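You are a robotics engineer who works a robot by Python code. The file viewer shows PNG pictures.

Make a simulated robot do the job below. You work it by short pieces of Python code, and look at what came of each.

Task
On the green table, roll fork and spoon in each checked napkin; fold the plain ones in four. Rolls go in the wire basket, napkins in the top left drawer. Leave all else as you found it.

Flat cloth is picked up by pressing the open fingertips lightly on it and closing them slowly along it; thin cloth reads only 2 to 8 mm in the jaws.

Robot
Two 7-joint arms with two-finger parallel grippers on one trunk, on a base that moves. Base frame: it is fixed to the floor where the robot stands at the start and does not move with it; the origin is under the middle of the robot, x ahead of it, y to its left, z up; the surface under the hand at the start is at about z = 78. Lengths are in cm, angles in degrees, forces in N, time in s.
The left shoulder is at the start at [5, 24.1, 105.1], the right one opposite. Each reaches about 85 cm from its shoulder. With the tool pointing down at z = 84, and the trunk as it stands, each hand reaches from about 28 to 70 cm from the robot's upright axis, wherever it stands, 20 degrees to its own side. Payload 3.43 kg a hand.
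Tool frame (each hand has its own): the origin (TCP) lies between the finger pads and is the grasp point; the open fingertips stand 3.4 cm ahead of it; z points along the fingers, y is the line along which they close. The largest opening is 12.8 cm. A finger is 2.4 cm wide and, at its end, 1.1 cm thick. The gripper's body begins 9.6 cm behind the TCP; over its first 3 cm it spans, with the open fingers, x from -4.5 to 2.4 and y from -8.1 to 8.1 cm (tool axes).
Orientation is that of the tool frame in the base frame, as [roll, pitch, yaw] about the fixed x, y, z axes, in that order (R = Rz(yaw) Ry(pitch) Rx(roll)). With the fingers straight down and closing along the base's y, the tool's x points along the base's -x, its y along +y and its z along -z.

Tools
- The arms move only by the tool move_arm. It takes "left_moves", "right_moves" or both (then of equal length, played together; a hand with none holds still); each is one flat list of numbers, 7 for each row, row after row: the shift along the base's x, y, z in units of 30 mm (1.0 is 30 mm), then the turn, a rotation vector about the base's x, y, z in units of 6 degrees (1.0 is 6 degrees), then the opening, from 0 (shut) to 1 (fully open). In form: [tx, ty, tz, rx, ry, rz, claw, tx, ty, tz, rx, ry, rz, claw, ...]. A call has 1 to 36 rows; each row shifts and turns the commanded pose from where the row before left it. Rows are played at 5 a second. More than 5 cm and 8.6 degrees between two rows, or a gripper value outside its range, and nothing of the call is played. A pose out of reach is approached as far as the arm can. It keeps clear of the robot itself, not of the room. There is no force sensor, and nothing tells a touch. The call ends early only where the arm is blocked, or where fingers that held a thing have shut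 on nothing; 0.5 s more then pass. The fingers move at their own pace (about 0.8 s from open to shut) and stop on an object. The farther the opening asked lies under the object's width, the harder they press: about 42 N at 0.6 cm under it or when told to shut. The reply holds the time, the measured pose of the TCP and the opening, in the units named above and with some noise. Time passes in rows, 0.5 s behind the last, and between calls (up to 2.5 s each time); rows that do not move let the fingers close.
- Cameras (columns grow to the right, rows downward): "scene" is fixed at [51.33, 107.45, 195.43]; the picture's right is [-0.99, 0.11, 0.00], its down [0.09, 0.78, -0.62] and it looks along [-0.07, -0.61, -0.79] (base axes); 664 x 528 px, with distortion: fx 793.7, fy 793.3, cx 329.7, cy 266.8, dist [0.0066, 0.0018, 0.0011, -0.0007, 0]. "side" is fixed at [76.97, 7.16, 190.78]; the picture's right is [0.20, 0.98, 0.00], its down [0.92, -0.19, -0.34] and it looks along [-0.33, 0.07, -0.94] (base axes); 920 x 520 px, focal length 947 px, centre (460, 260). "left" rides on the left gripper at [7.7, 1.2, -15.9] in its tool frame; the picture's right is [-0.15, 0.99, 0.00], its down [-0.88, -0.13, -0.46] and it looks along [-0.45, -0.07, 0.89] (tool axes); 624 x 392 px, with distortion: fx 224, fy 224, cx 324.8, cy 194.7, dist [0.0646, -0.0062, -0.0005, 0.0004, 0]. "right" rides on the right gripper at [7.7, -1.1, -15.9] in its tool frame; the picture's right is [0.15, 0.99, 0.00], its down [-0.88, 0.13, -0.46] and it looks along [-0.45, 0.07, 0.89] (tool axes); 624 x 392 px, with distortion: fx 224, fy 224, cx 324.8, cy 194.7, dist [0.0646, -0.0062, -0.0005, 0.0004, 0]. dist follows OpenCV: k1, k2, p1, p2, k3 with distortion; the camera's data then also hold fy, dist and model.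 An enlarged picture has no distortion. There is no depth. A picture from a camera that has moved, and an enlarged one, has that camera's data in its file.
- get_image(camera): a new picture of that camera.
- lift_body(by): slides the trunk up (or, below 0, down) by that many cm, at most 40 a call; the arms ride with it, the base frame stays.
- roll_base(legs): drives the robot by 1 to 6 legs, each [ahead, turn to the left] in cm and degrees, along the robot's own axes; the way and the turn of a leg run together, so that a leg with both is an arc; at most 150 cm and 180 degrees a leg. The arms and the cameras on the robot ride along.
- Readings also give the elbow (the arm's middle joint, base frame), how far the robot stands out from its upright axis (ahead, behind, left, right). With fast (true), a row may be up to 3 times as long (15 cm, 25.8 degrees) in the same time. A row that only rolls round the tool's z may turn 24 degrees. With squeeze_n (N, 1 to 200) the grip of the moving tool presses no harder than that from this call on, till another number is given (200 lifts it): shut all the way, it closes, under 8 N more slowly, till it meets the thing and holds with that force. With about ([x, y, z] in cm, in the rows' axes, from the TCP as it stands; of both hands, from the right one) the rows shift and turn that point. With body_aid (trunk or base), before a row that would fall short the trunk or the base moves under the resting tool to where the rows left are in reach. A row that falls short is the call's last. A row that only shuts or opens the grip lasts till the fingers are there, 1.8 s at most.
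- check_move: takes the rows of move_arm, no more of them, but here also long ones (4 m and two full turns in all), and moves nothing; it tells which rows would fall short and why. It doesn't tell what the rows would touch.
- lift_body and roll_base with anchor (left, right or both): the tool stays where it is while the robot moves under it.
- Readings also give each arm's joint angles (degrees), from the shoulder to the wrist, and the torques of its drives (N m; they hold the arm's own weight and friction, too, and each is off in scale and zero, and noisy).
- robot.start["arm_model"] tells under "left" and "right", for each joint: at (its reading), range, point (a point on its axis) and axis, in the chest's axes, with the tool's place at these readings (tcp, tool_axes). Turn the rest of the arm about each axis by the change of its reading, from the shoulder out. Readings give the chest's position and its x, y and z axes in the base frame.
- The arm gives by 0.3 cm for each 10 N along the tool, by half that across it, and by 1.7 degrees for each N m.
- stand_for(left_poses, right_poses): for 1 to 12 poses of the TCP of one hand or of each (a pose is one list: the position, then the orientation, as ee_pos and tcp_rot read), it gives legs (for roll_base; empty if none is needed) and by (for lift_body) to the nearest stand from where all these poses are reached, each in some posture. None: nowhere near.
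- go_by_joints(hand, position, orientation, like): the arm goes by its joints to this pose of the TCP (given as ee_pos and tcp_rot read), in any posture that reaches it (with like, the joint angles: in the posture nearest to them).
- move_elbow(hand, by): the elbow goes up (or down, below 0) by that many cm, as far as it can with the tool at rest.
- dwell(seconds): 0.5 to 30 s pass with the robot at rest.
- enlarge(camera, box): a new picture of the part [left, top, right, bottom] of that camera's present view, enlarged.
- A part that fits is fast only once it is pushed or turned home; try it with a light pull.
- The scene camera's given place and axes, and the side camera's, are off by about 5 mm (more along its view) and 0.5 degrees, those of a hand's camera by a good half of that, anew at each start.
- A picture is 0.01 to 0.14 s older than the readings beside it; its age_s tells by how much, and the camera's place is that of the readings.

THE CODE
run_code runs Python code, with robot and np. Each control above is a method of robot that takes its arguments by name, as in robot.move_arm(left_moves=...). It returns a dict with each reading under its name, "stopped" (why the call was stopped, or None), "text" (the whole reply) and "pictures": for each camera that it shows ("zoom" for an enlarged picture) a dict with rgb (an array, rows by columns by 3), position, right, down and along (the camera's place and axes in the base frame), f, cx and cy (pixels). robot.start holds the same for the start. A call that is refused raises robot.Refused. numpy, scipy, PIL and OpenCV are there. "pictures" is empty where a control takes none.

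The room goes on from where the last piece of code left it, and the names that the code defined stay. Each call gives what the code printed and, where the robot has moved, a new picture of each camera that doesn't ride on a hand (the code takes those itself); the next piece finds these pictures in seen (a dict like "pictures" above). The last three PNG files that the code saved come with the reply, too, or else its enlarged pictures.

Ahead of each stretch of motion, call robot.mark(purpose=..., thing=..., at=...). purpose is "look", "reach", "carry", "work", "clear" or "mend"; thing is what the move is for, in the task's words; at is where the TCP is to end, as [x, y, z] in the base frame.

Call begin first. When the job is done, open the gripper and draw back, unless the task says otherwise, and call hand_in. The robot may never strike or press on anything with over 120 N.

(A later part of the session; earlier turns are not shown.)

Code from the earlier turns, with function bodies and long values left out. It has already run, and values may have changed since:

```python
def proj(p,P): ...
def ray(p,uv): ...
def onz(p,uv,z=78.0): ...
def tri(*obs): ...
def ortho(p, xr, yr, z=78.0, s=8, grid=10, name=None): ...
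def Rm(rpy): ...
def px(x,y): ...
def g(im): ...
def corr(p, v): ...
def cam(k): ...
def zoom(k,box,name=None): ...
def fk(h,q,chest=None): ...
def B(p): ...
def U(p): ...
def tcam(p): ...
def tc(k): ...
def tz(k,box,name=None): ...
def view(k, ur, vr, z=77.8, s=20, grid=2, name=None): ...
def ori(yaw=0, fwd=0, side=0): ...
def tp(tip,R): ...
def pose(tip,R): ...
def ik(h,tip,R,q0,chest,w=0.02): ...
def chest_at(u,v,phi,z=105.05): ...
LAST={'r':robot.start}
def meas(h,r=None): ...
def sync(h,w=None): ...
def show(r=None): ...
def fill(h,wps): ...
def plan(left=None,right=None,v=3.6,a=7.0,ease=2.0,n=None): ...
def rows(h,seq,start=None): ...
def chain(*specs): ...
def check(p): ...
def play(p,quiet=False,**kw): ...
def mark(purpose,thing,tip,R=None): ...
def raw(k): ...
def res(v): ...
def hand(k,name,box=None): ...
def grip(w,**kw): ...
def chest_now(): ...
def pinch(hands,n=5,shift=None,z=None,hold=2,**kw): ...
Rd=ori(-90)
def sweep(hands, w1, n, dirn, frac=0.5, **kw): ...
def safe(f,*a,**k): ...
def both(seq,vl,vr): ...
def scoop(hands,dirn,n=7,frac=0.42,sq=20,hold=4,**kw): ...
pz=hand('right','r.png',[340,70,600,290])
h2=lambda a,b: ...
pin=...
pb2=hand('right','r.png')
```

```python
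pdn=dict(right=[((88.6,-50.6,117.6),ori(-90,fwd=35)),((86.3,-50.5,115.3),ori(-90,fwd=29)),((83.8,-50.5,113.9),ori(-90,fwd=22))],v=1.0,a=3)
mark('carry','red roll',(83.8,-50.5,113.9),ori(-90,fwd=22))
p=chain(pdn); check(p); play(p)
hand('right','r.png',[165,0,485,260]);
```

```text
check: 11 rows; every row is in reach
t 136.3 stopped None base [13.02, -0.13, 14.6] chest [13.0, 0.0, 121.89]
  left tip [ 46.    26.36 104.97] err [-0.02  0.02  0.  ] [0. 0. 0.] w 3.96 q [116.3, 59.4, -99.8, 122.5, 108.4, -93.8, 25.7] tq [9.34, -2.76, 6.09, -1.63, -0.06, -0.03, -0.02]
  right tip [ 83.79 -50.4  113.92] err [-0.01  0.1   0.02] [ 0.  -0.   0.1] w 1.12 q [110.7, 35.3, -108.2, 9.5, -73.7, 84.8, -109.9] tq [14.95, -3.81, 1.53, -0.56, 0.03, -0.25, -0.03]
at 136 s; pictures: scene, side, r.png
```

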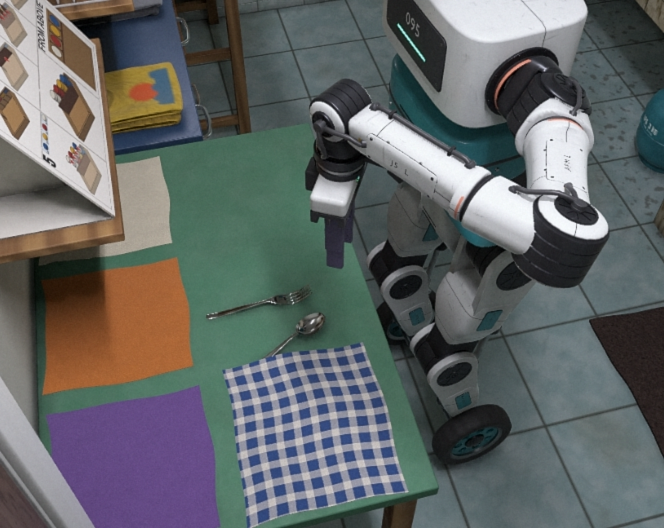

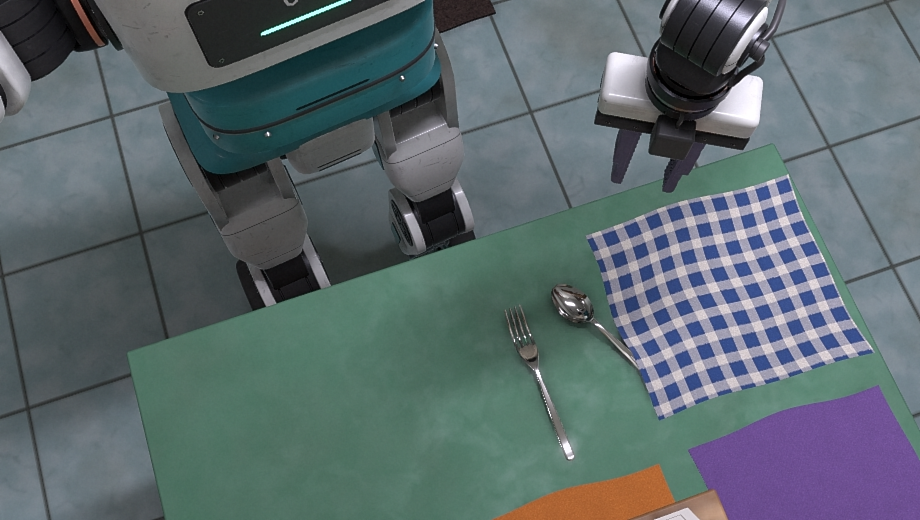

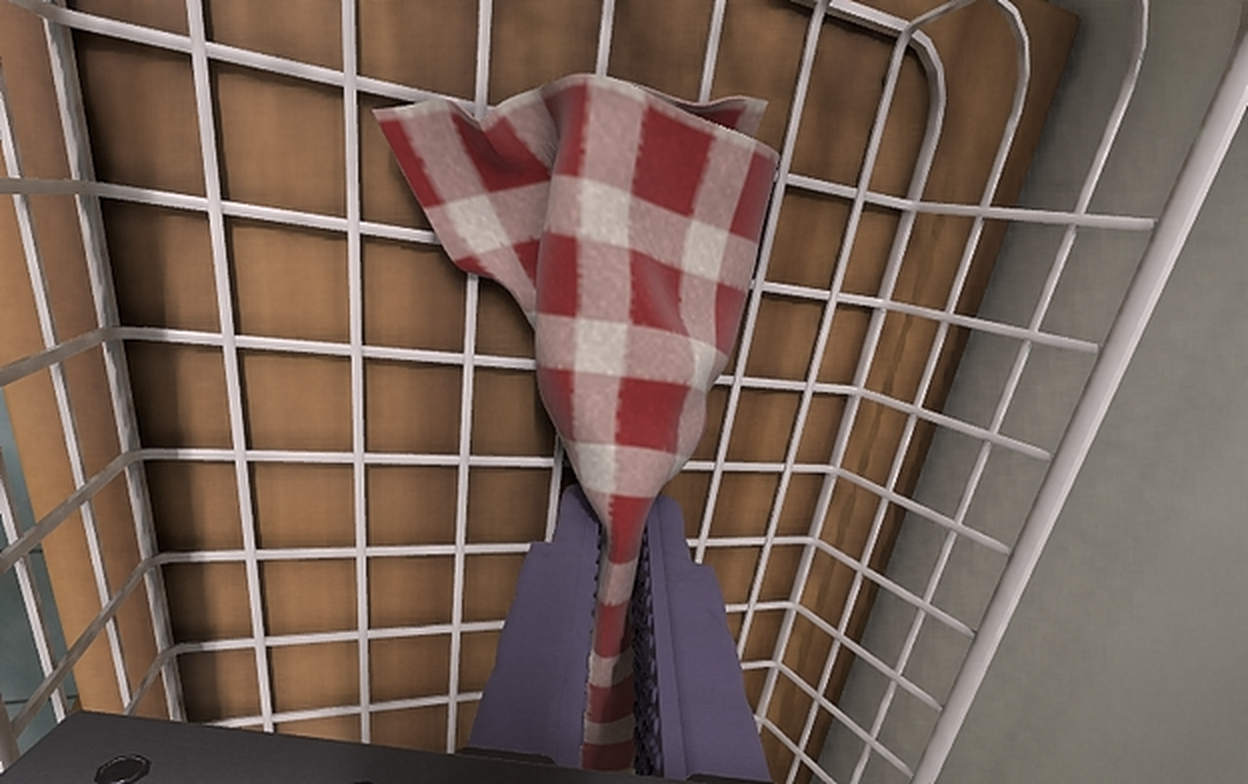

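```python
pz=tz('right',[165,0,485,260]); print([onz(pz,h2(*q),z).round(1) for q,z in (((375,110),112.9),((555,150),114.5),((778,155),115.5))])
mark('mend','red roll',(85.3,-50.5,114),ori(-90,fwd=28))
p=chain(dict(right=[((86.5,-50.5,117.5),ori(-90,fwd=33)),((90.2,-50.5,118.3),ori(-90,fwd=46)),((90.2,-50.5,116.3),ori(-90,fwd=46)),((88.4,-50.5,114.7),ori(-90,fwd=45))],v=1.2,a=5))
check(p); play(p)
hand('right','r.png',[165,0,485,260]);
```

```text
[array([ 77.3, -41.1, 112.9]), array([ 80.8, -41.3, 114.5]), array([ 85.8, -40.6, 115.5])]
check: 13 rows; every row is in reach
t 139.8 stopped None base [13.02, -0.13, 14.6] chest [12.99, 0.0, 121.97]
  left tip [ 45.99  26.35 104.97] err [-0.02  0.02 -0.  ] [-0.1 -0.1  0. ] w 3.96 q [116.3, 59.4, -99.9, 122.5, 108.2, -93.7, 25.7] tq [9.09, -2.95, 5.89, -1.42, -0.09, -0.08, 0.05]
  right tip [ 88.43 -50.48 114.78] err [0.03 0.02 0.08] [ 0.2 -0.1 -0.3] w 0.54 q [116.1, 58.9, -111.6, 54.3, -80.3, 53.4, -89.2] tq [11.76, -5.91, 5.16, -0.53, 0.07, -0.24, -0.17]
at 140 s; pictures: scene, side, r.png
```

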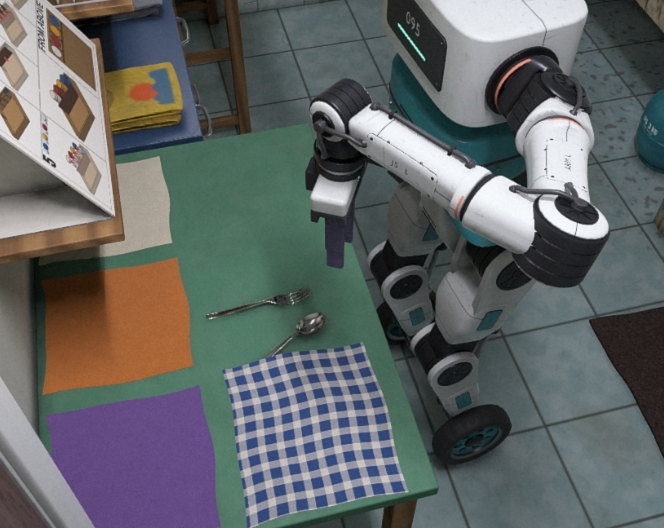

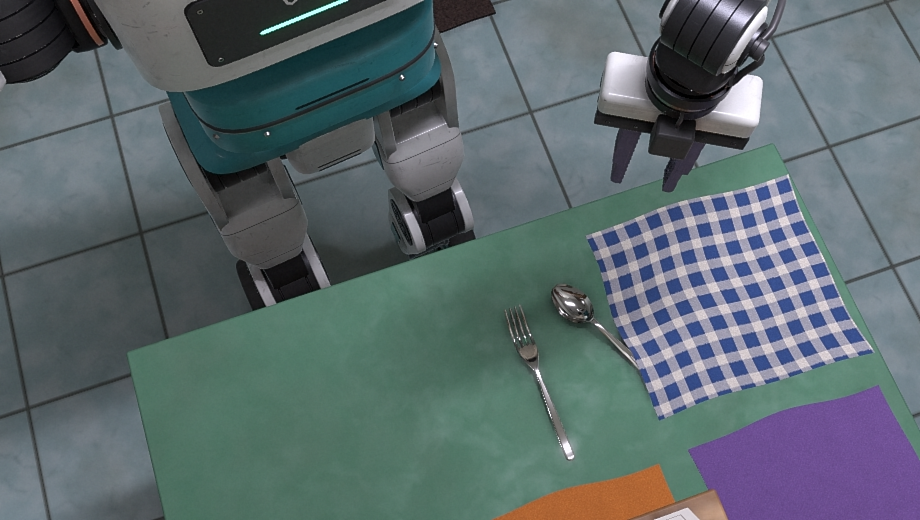

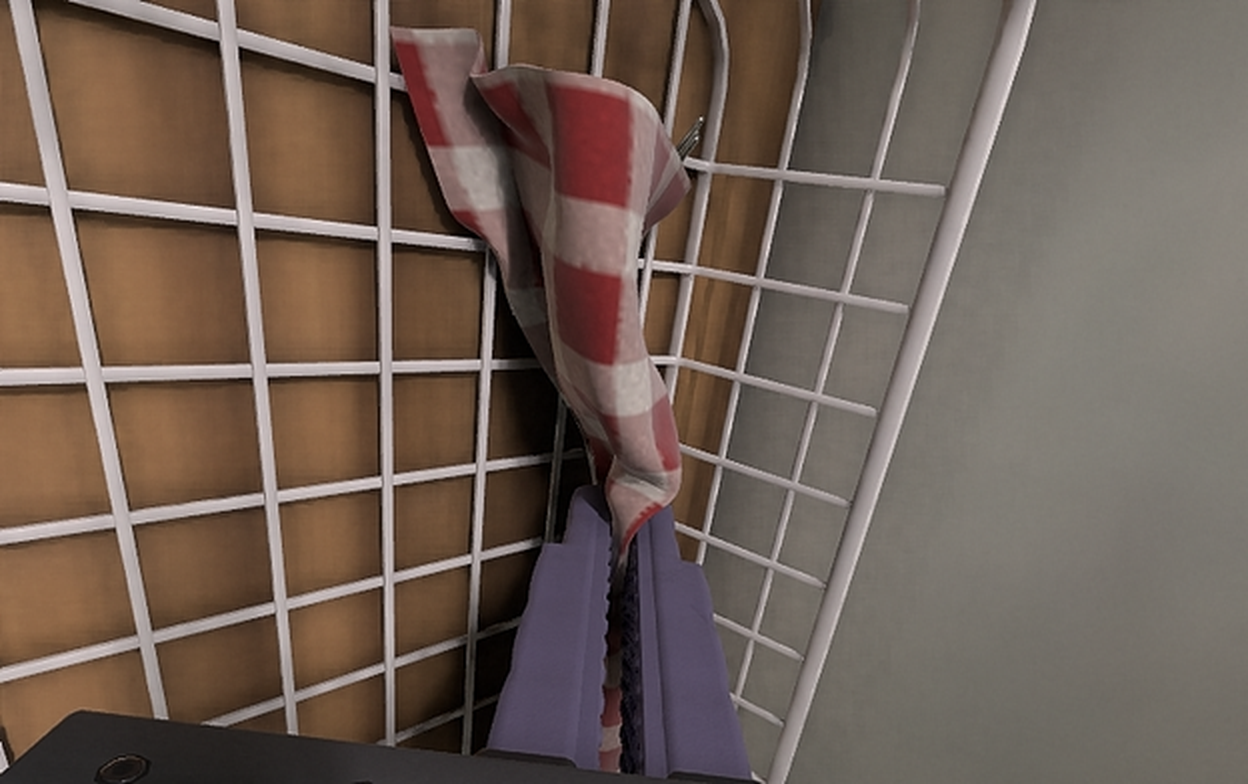

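```python
pz=hand('right','r.png',[250,0,390,88]); pz2=hand('right','r2.png',[240,70,420,200]); 
print([onz(pz,h2(850,275),z).round(1) for z in (112.7,113.5,114.5)])
tz('scene',[40,0,140,79],'z1.png');
```

```text
[array([ 90.9, -39.1, 112.7]), array([ 90. , -39.2, 113.5]), array([ 88.9, -39.5, 114.5])]
at 141 s; pictures: r.png, r2.png, z1.png
```

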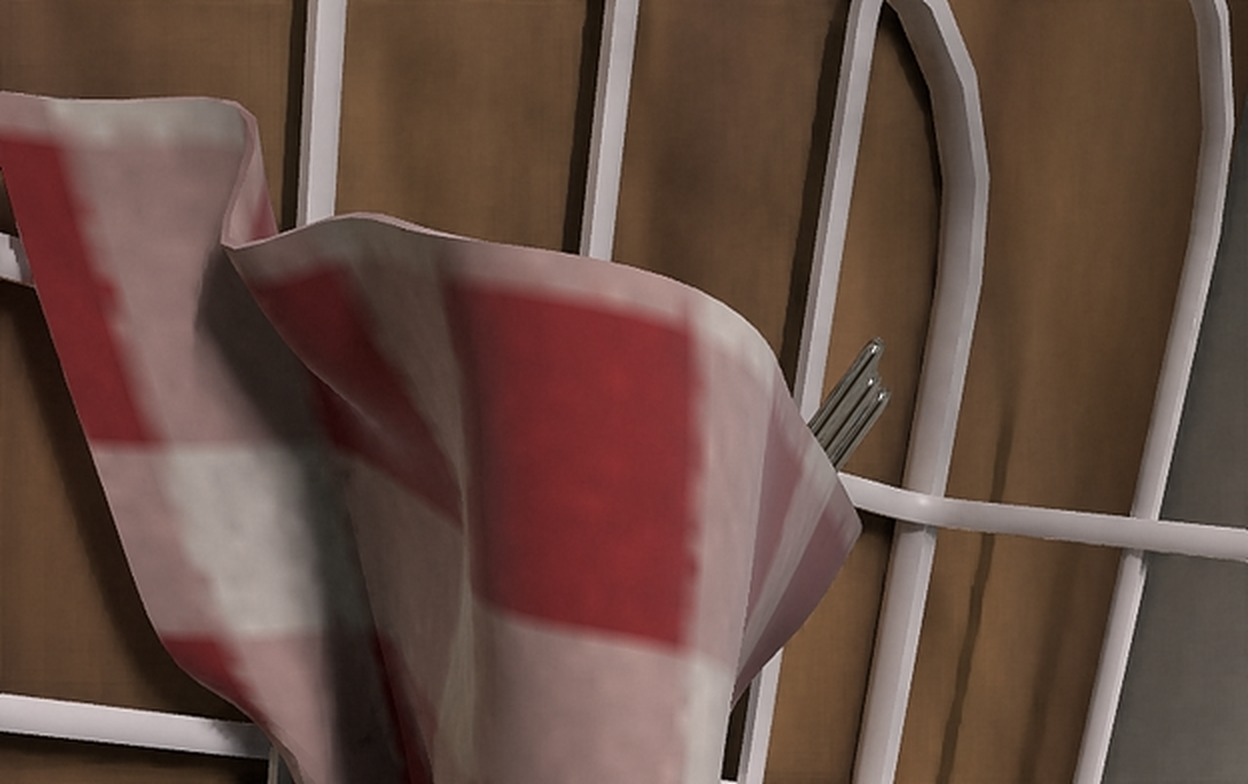

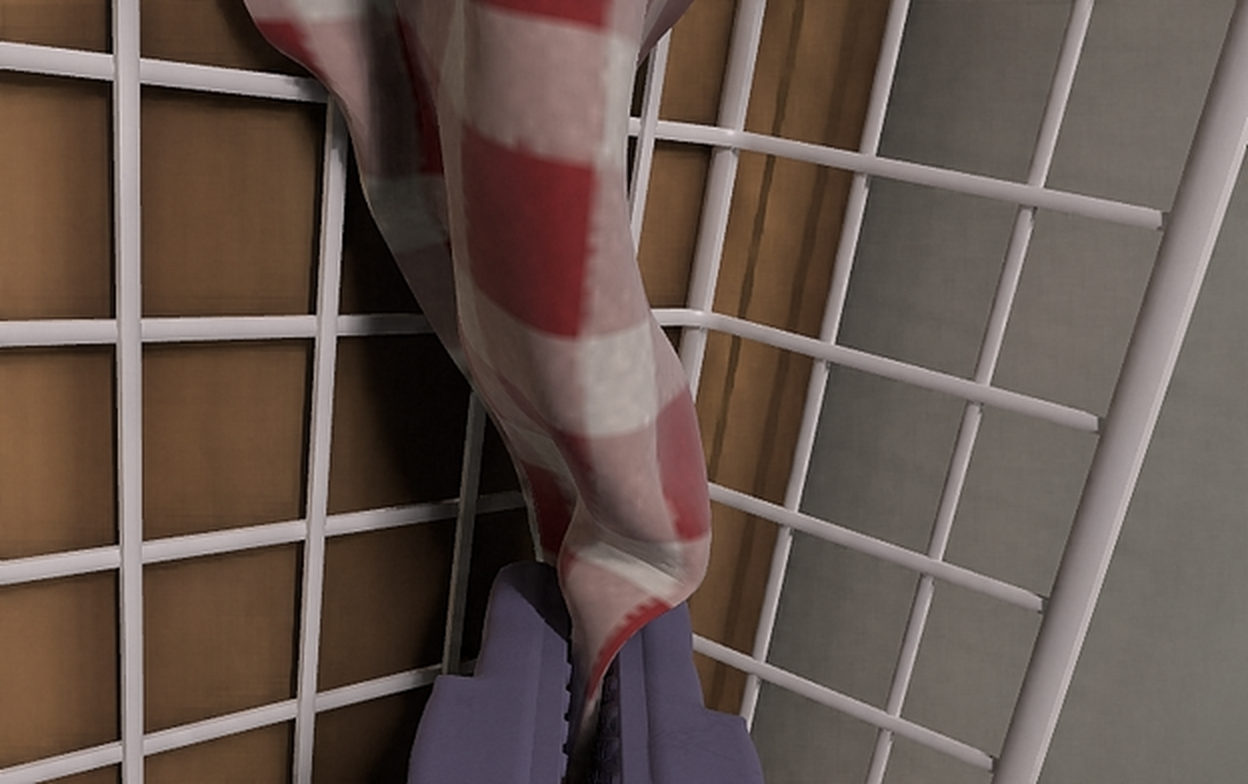

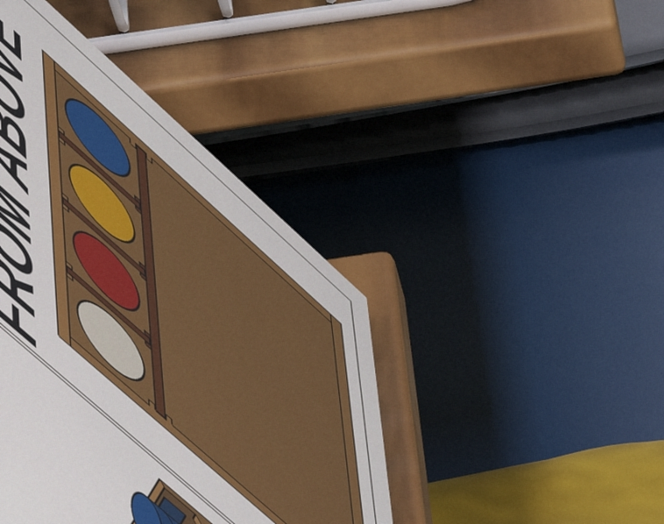

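```python
mark('clear','red roll',(80,-50.5,125),ori(-90,fwd=25))
play(chain(dict(right=[((88.3,-50.5,114.9),None,1.8),((88.2,-50.5,115.0),None,3.0)],n=4),
           dict(right=[((86.6,-50.5,117.6),ori(-90,fwd=43)),((84,-50.5,121.5),ori(-90,fwd=38)),((79,-51.5,125),ori(-90,fwd=27),4.0)],v=1.8,a=5)))
pb3=hand('right','r.png')
pz=hand('right','r2.png',[290,60,530,260])
```

```text
t 143.9 stopped None base [13.02, -0.13, 14.6] chest [13.0, -0.01, 121.84]
  left tip [ 45.99  26.34 104.98] err [-0.02  0.    0.01] [0. 0. 0.] w 3.96 q [116.4, 59.4, -99.8, 122.4, 108.4, -93.9, 25.7] tq [9.29, -2.31, 5.98, -1.84, -0.06, 0.01, 0.03]
  right tip [ 79.   -51.53 125.02] err [-0.   -0.03  0.02] [ 0.3 -0.1 -0.2] w 3.92 q [130.1, 47.2, -113.6, 32.9, -76.4, 89.2, -99.8] tq [12.04, -7.63, 3.75, -0.4, 0.1, -0.47, 0.02]
at 144 s; pictures: scene, side, r.png, r2.png
```

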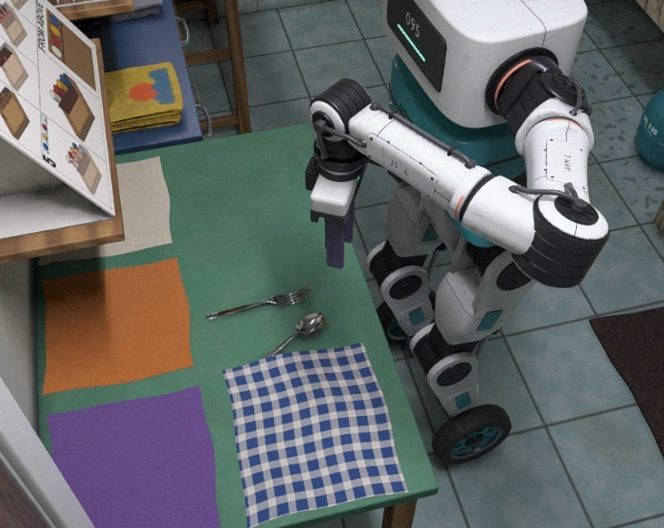

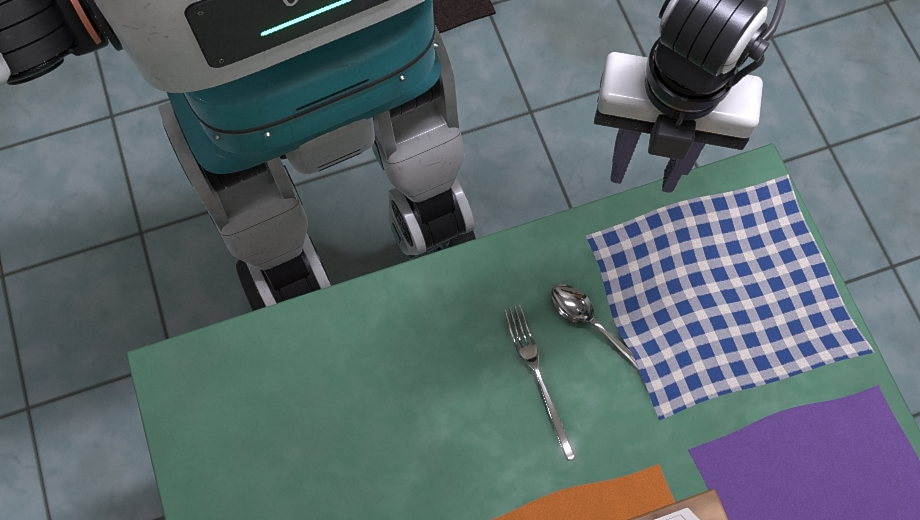

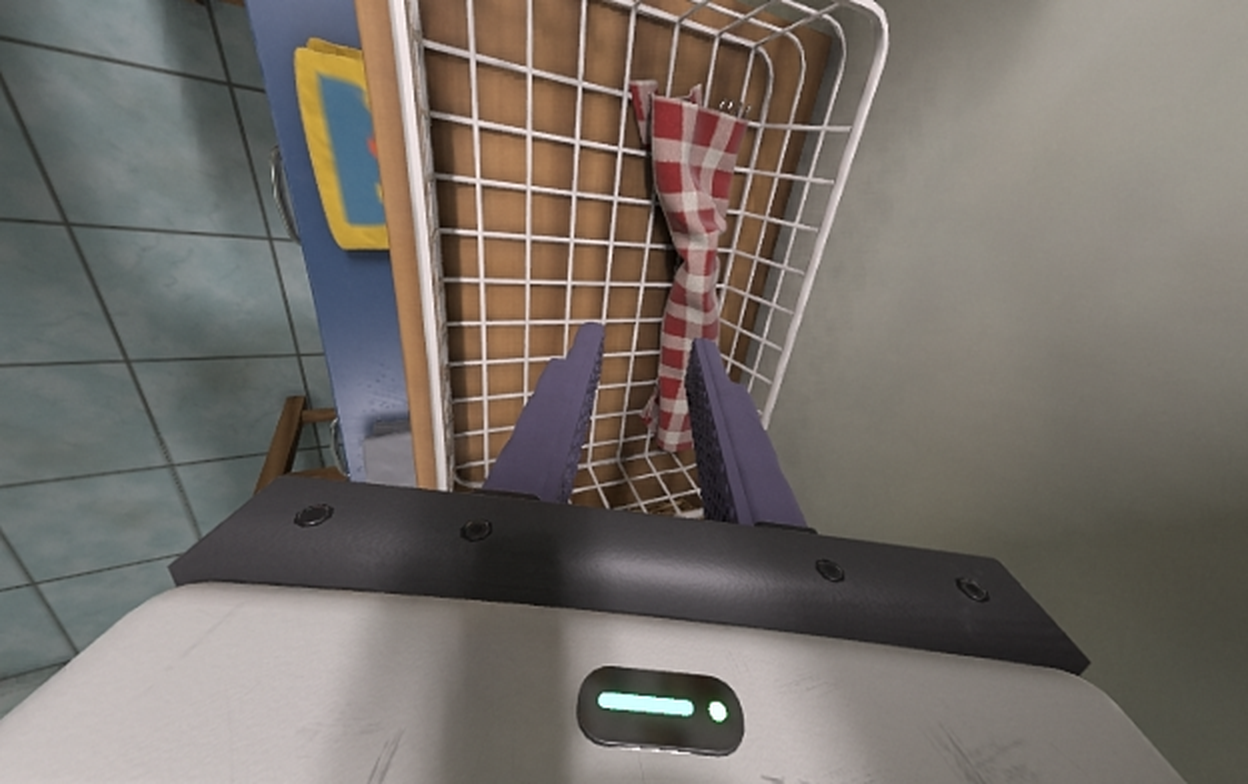

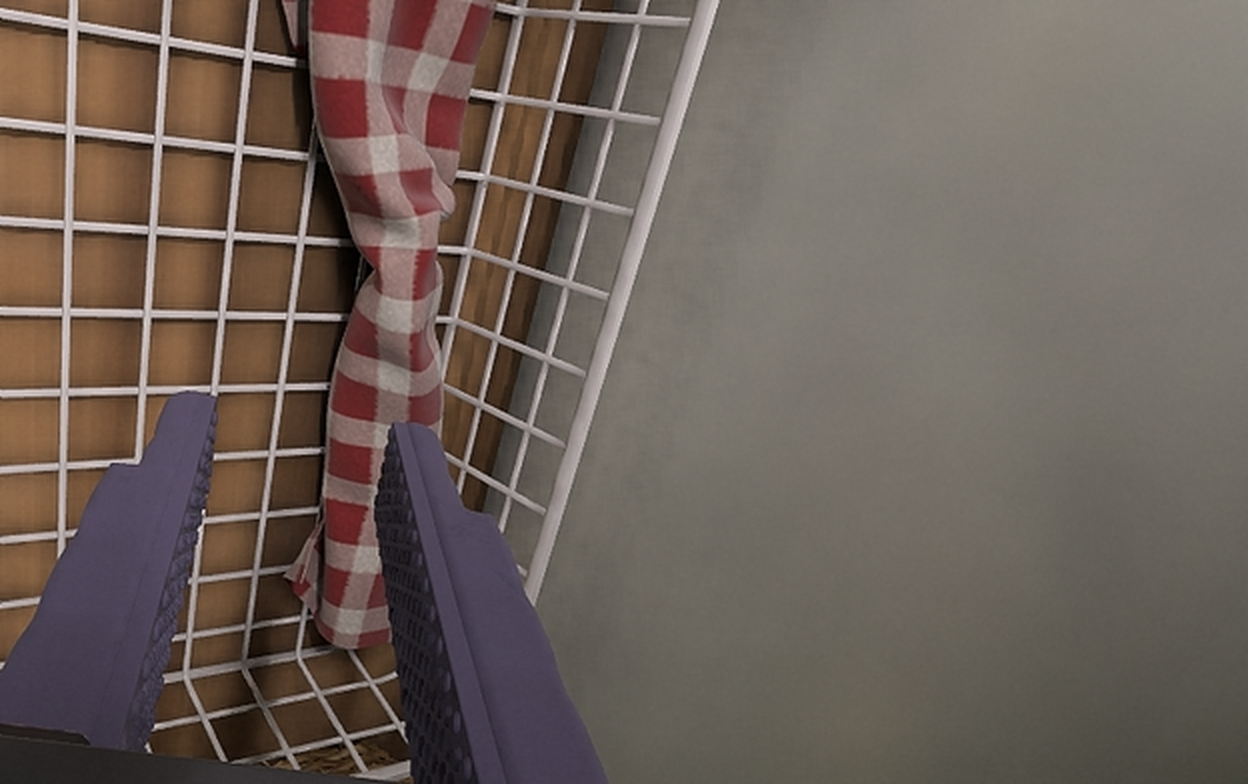

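```python
pz=hand('right','r2.png',[275,25,425,140])
pz=tz('right',[240,20,460,240]); ortho(pz,(78,98),(-70,-34),z=114,s=30,grid=2,name='o1.png');
```

```text
at 144 s; pictures: r2.png, o1.png
```

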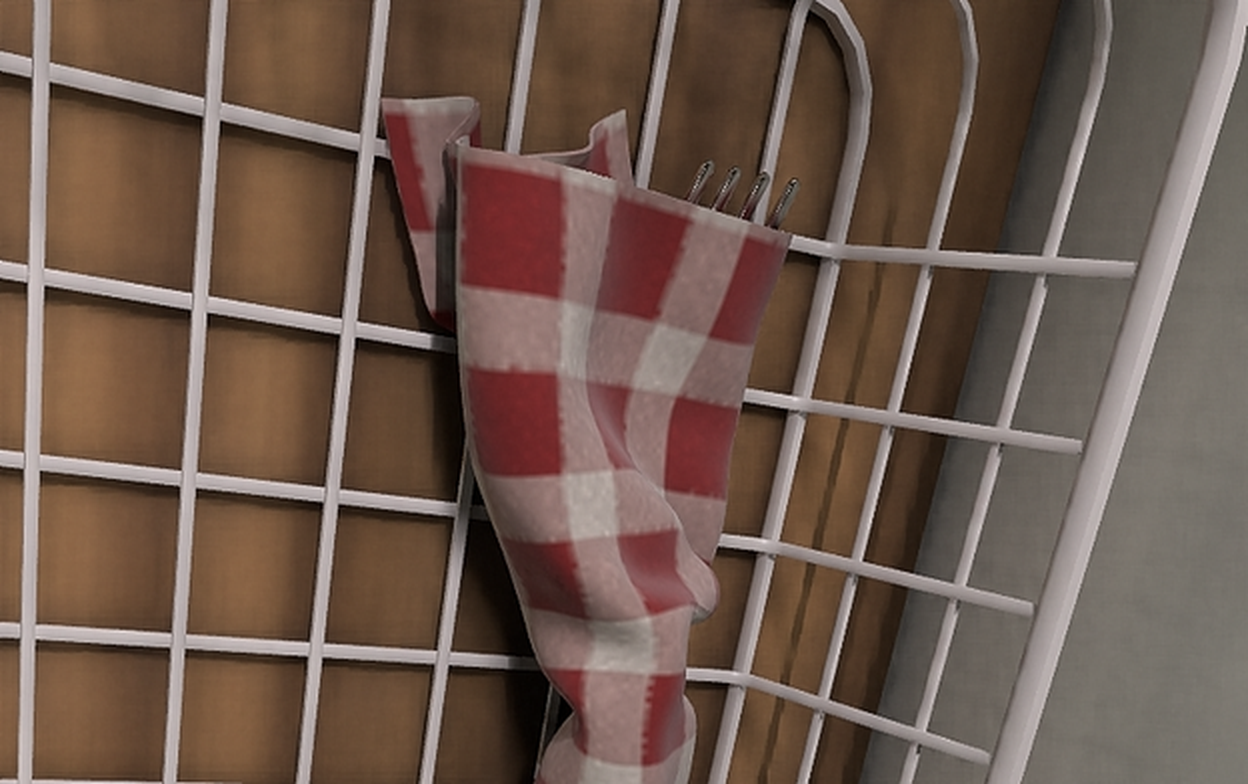

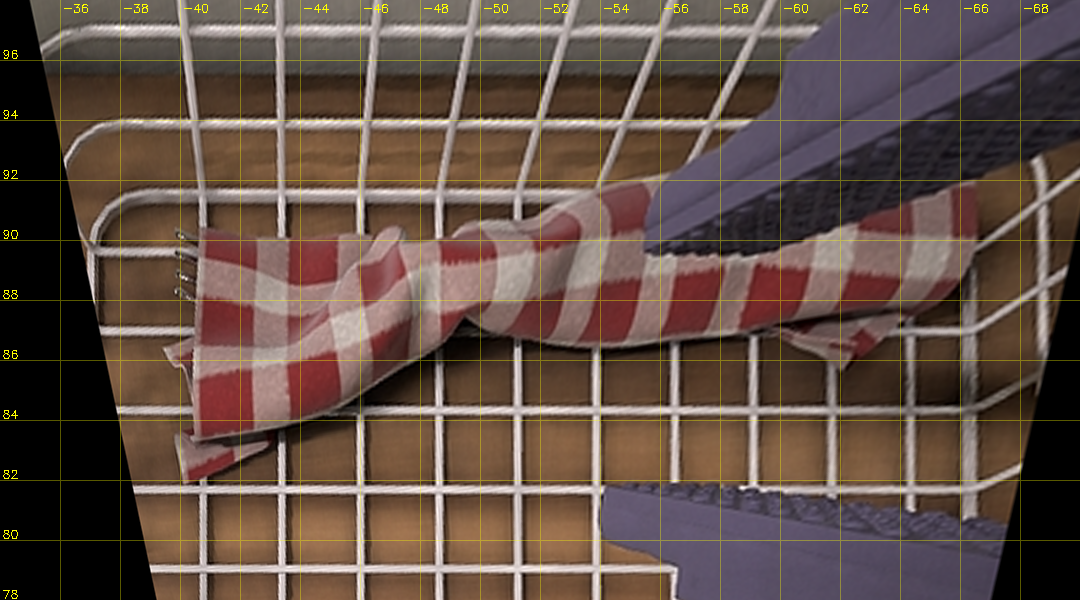

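```python
mark('clear','red roll',(50,-22,104))
p=chain(dict(right=[((68,-47,124),ori(-90,fwd=17)),((55,-33,114),ori(-90,fwd=3)),((50,-20,104),Rd)],left=[((47.5,25.5,104.5),ori(-12)),((51,24,103.5),ori(8)),((53.8,22.8,102),ori(24),2.0)],v=4))
check(p); play(p)
mark('reach','spoon',(54,22.8,78.7))
LAST['r']=robot.lift_body(by=-17); sync('left');sync('right'); show()
pl=hand('left','l.png',[205,70,445,220])
ortho(pl,(44,66),(12,34),z=79.2,s=36,grid=2,name='o1.png');
```

```text
check: 15 rows; every row is in reach
t 147.4 stopped None base [13.02, -0.13, 14.6] chest [13.0, -0.0, 121.9]
  left tip [ 53.83  22.82 102.03] err [0.03 0.02 0.03] [ 0.1  0.1 -0.3] w 2.16 q [112.5, 44.6, -105.2, 106.9, 105.5, -86.6, 76.6] tq [11.66, -1.15, 6.66, -1.61, -0.06, 0.03, -0.01]
  right tip [ 49.94 -19.95 103.99] err [-0.06  0.05 -0.01] [-0.1 -0.3 -0.1] w 3.92 q [132.6, 54.6, -119.3, 126.6, -67.2, 82.1, -18.9] tq [8.64, -3.05, 5.45, -1.43, -0.06, -0.11, 0.01]
t 150.0 stopped None base [13.02, -0.13, 14.6] chest [13.0, -0.0, 104.85]
  left tip [53.85 22.81 85.12] err [0. 0. 0.] [0. 0. 0.] w 2.16 q [113.1, 44.6, -105.7, 107.0, 105.8, -86.2, 76.9] tq [11.51, -2.07, 6.44, -1.75, -0.12, 0.07, 0.05]
  right tip [ 50.   -19.98  87.06] err [0. 0. 0.] [0. 0. 0.] w 3.92 q [133.3, 54.5, -119.9, 126.5, -66.9, 81.9, -19.3] tq [8.31, -4.15, 5.34, -1.72, -0.09, -0.11, 0.02]
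at 150 s; pictures: scene, side, l.png, o1.png
```

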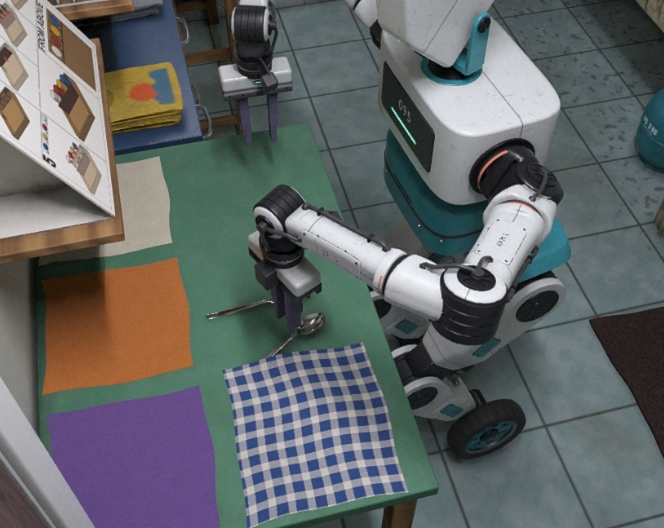

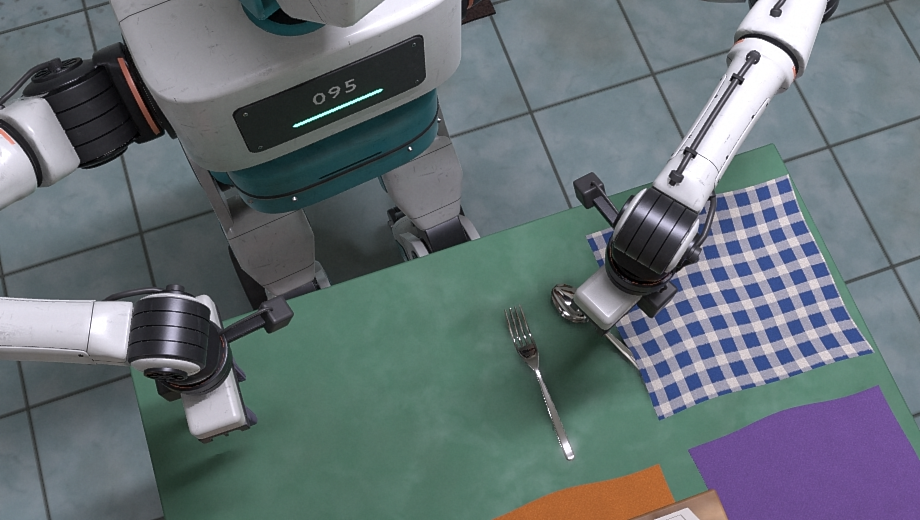

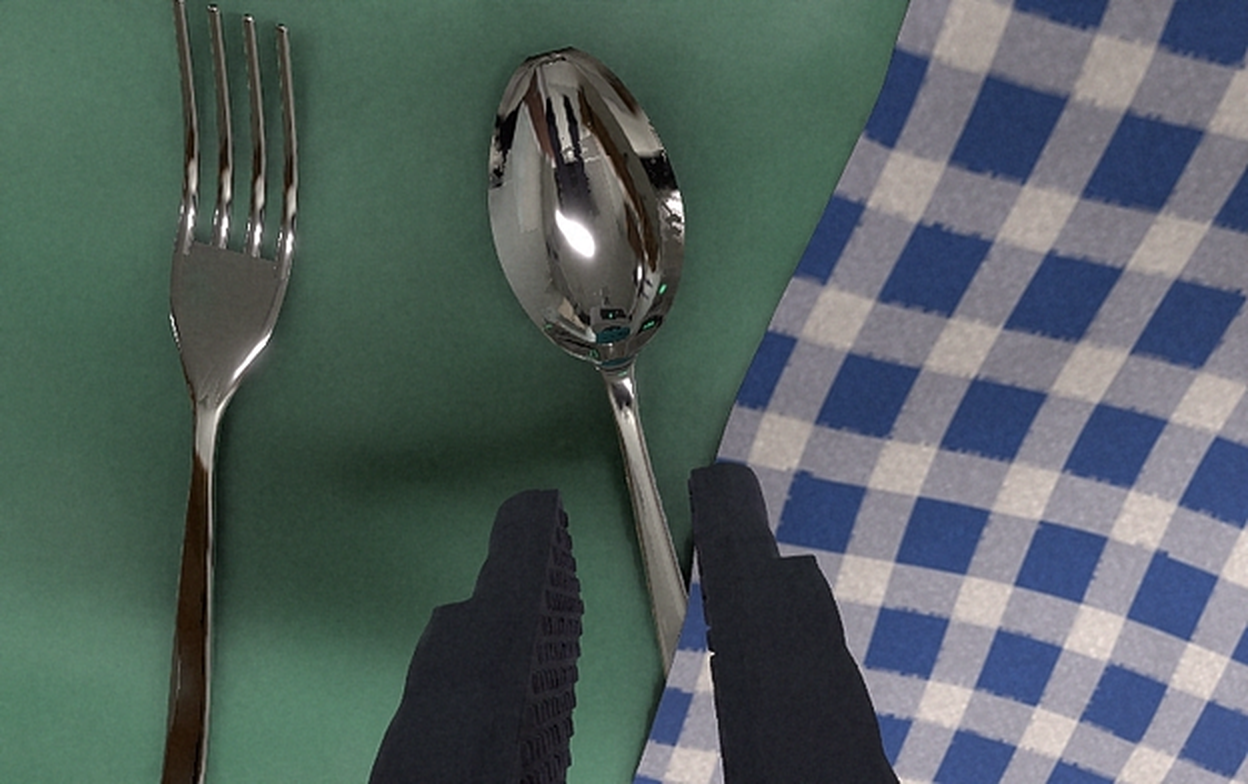

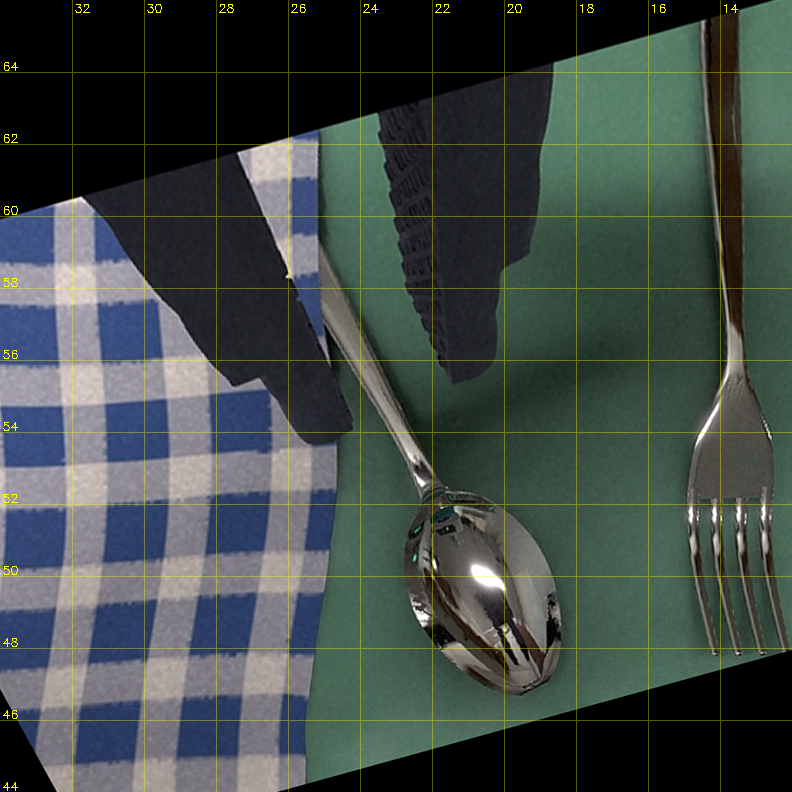

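```python
mark('reach','spoon',(54.1,22.9,78.7))
play(chain(dict(left=[((54.1,22.9,78.7),ori(27),1.9)],v=2.0)),quiet=True)
r=grip({'left':0.0},quiet=True,squeeze_n=30); print(r['left_grip_width'])
assert 0.3<r['left_grip_width']<1.0
tgt=(49.2,41.2,78.95)
mark('carry','spoon',tgt)
p=chain(dict(left=[((52,21.7,78.95),),((48.8,19.9,79.6),ori(24)),((48,21.5,83.3),ori(10)),((48.5,32,84.5),ori(-45)),((49.2,40.4,82),ori(-87)),(tgt,ori(-90))],v=3.0))
t_=check(p)
if 'every row' in t_:
    play(p); hand('left','l.png',[165,50,485,250])
```

```text
0.58
check: 21 rows; every row is in reach
t 157.9 stopped None base [13.02, -0.13, 14.6] chest [13.0, -0.0, 104.92]
  left tip [49.17 41.21 78.8 ] err [-0.03  0.01 -0.15] [ 0.3 -0.2 -0. ] w 0.58 q [105.3, 74.3, -106.2, 109.0, 93.1, -87.3, -62.7] tq [8.72, -2.04, 7.0, -0.45, -0.17, 0.08, 0.03]
  right tip [ 49.97 -19.99  86.95] err [-0.03 -0.01 -0.11] [0. 0. 0.] w 3.92 q [133.1, 54.6, -120.0, 126.7, -67.2, 81.7, -19.2] tq [8.6, -3.98, 5.44, -1.86, 0.04, -0.01, -0.01]
at 158 s; pictures: scene, side, l.png
```

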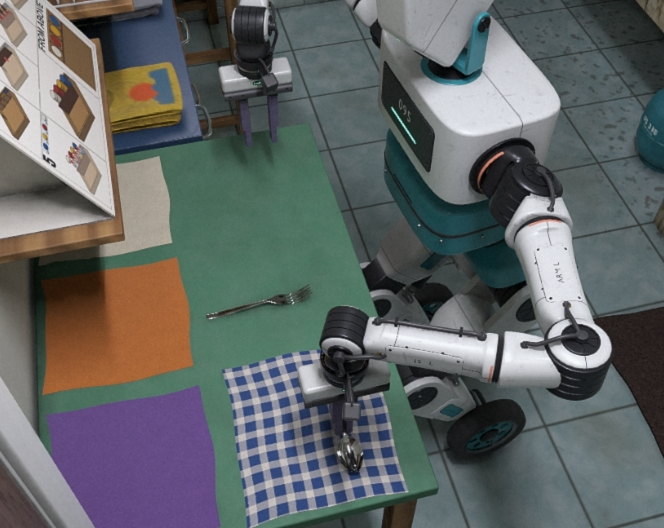

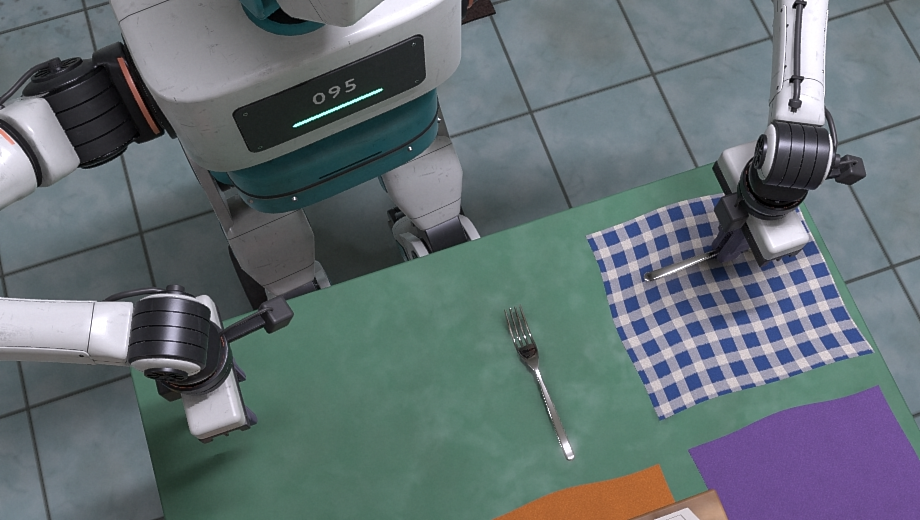

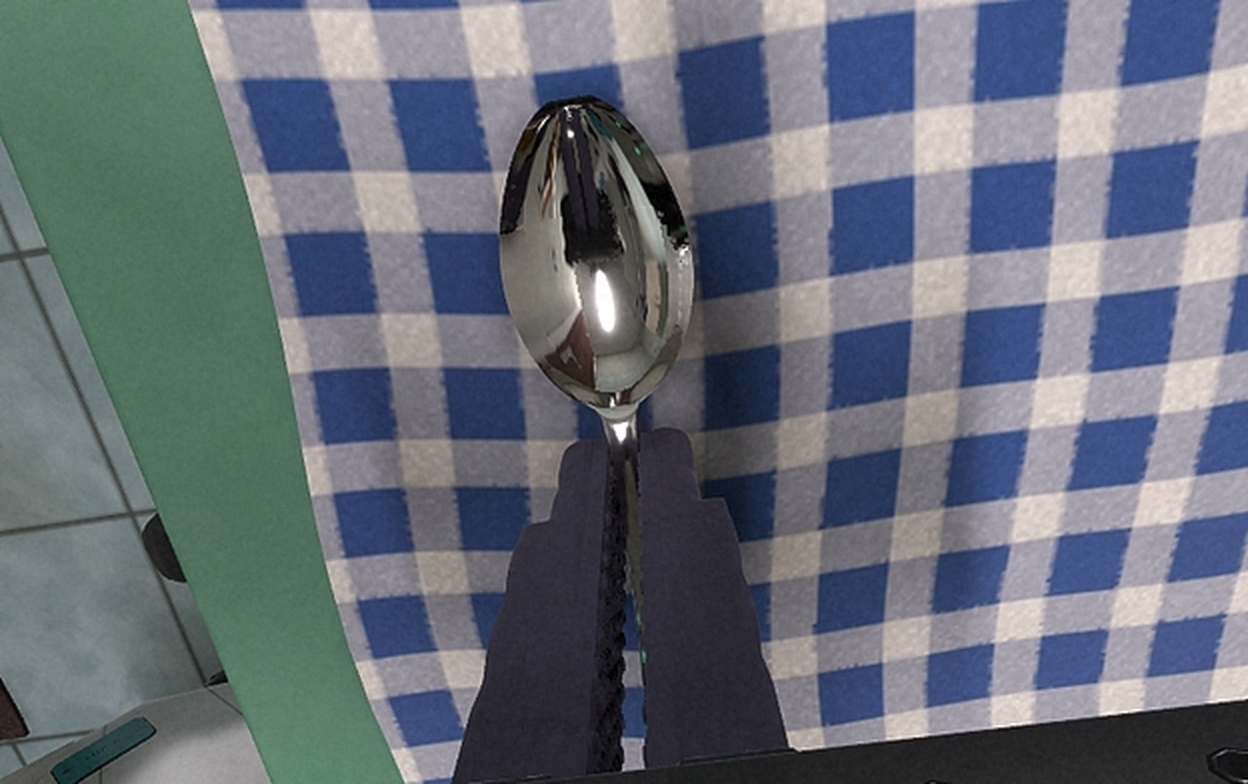

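```python
show()
import inspect
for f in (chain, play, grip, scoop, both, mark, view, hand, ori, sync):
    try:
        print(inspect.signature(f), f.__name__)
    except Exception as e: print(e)
p=view('scene',(35,100),(-35,58),78.2,10,name='a.png')
p2=view('side',(35,80),(-35,58),78.2,10,name='b.png')
hand('left','c.png')
```

```text
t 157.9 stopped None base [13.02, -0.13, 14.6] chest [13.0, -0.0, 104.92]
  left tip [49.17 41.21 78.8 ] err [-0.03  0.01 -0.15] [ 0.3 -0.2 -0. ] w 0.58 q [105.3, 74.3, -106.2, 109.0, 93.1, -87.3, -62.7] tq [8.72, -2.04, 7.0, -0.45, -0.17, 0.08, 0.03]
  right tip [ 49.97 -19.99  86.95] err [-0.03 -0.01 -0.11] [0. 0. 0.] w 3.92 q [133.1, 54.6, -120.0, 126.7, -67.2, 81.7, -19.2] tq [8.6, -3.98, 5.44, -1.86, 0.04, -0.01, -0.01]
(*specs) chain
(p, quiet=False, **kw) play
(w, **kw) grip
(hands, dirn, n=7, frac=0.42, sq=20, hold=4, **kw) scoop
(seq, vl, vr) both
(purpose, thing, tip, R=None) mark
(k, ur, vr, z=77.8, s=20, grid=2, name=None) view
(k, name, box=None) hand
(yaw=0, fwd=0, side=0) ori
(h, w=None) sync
at 158 s; pictures: a.png, b.png, c.png
```

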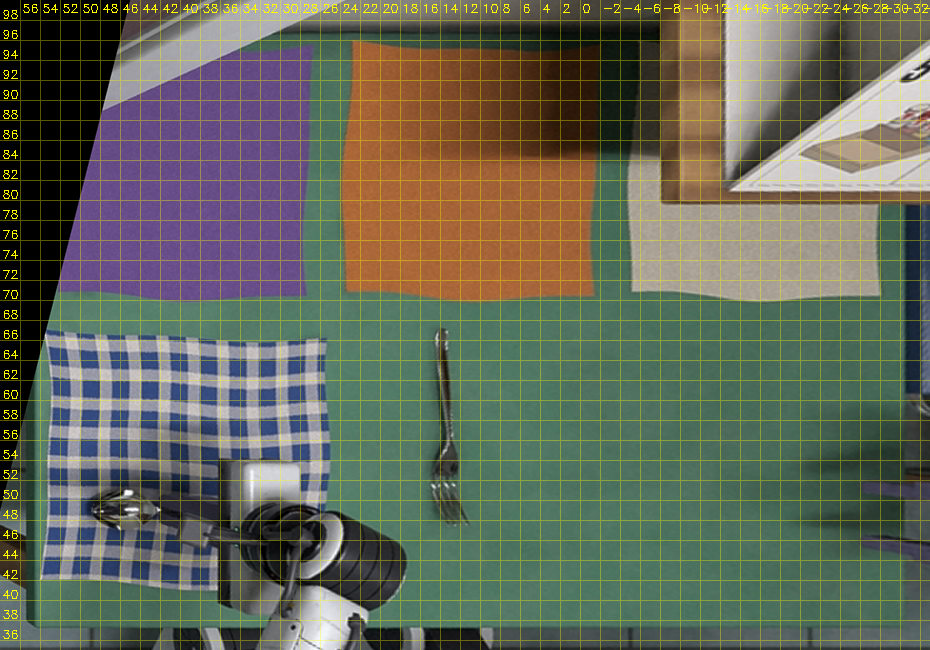

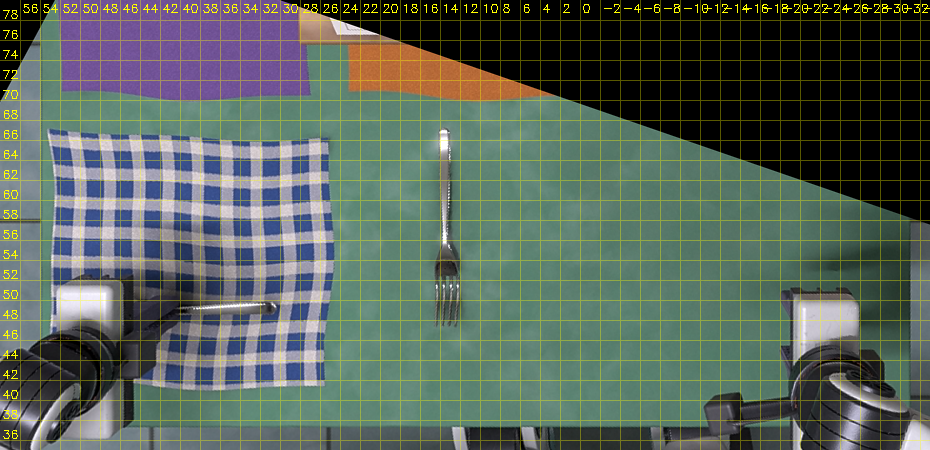

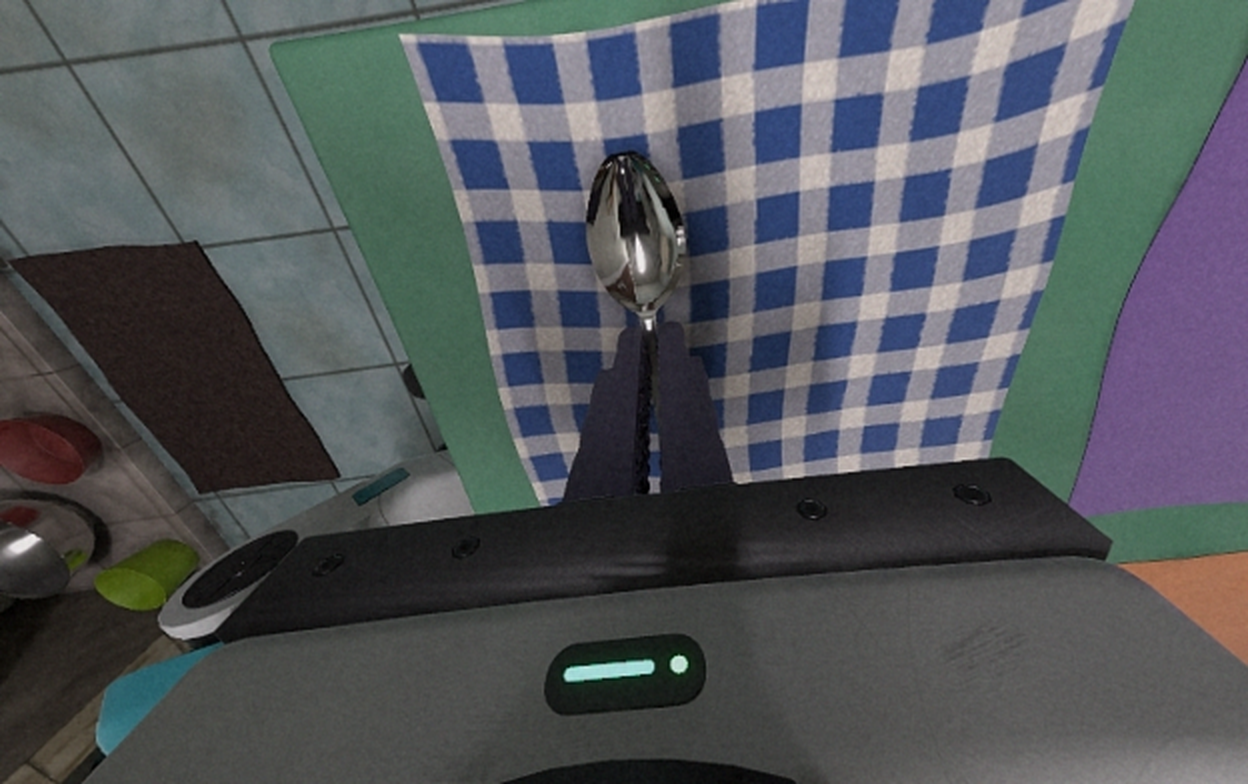

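```python
mark('clear','spoon',(49.2,41.2,82),ori(-90))
grip({'left':2.4})
mark('reach','fork',(57.6,13.6,78.4),ori(1))
p=chain(dict(left=[((49.2,41.0,82.5),ori(-90),2.4)],v=2.5),
        dict(left=[((52,33,86),ori(-62),2.4),((56.5,18,85.5),ori(-8),2.4),((57.6,13.6,82.0),ori(1),2.4)],v=3.5,a=8.3))
print(check(p))
play(p)
hand('left','c.png')
p2=view('side',(38,72),(0,58),78.6,16,name='b.png')
p2=view('scene',(38,72),(0,58),78.6,16,name='a.png')
```

```text
t 158.4 stopped None base [13.02, -0.13, 14.6] chest [13.0, -0.0, 104.92]
  left tip [49.18 41.22 78.8 ] err [-0.02  0.02 -0.15] [-0.2 -0.1  0. ] w 2.38 q [105.2, 74.4, -106.1, 108.6, 93.5, -87.2, -63.2] tq [9.06, -2.65, 6.84, -0.51, -0.05, -0.08, 0.04]
  right tip [ 49.96 -19.99  86.95] err [-0.04 -0.   -0.11] [0. 0. 0.] w 3.92 q [133.1, 54.5, -120.0, 126.7, -67.2, 81.7, -19.2] tq [8.96, -3.95, 5.44, -1.73, 0.0, -0.03, 0.02]
check: 19 rows; every row is in reach
every row is in reach
t 162.7 stopped None base [13.02, -0.13, 14.6] chest [13.0, -0.0, 104.98]
  left tip [57.55 13.64 81.88] err [-0.05  0.04 -0.12] [ 0.2  0.2 -0. ] w 2.38 q [107.6, 26.7, -105.9, 96.0, 105.1, -81.2, 60.2] tq [13.28, 0.36, 6.62, -1.37, -0.1, 0.06, -0.03]
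  right tip [ 49.97 -19.99  86.96] err [-0.03 -0.01 -0.1 ] [0. 0. 0.] w 3.92 q [133.1, 54.5, -120.0, 126.7, -67.3, 81.6, -19.1] tq [8.85, -3.2, 5.55, -1.88, 0.01, -0.03, -0.03]
at 163 s; pictures: scene, side, c.png, b.png, a.png
```

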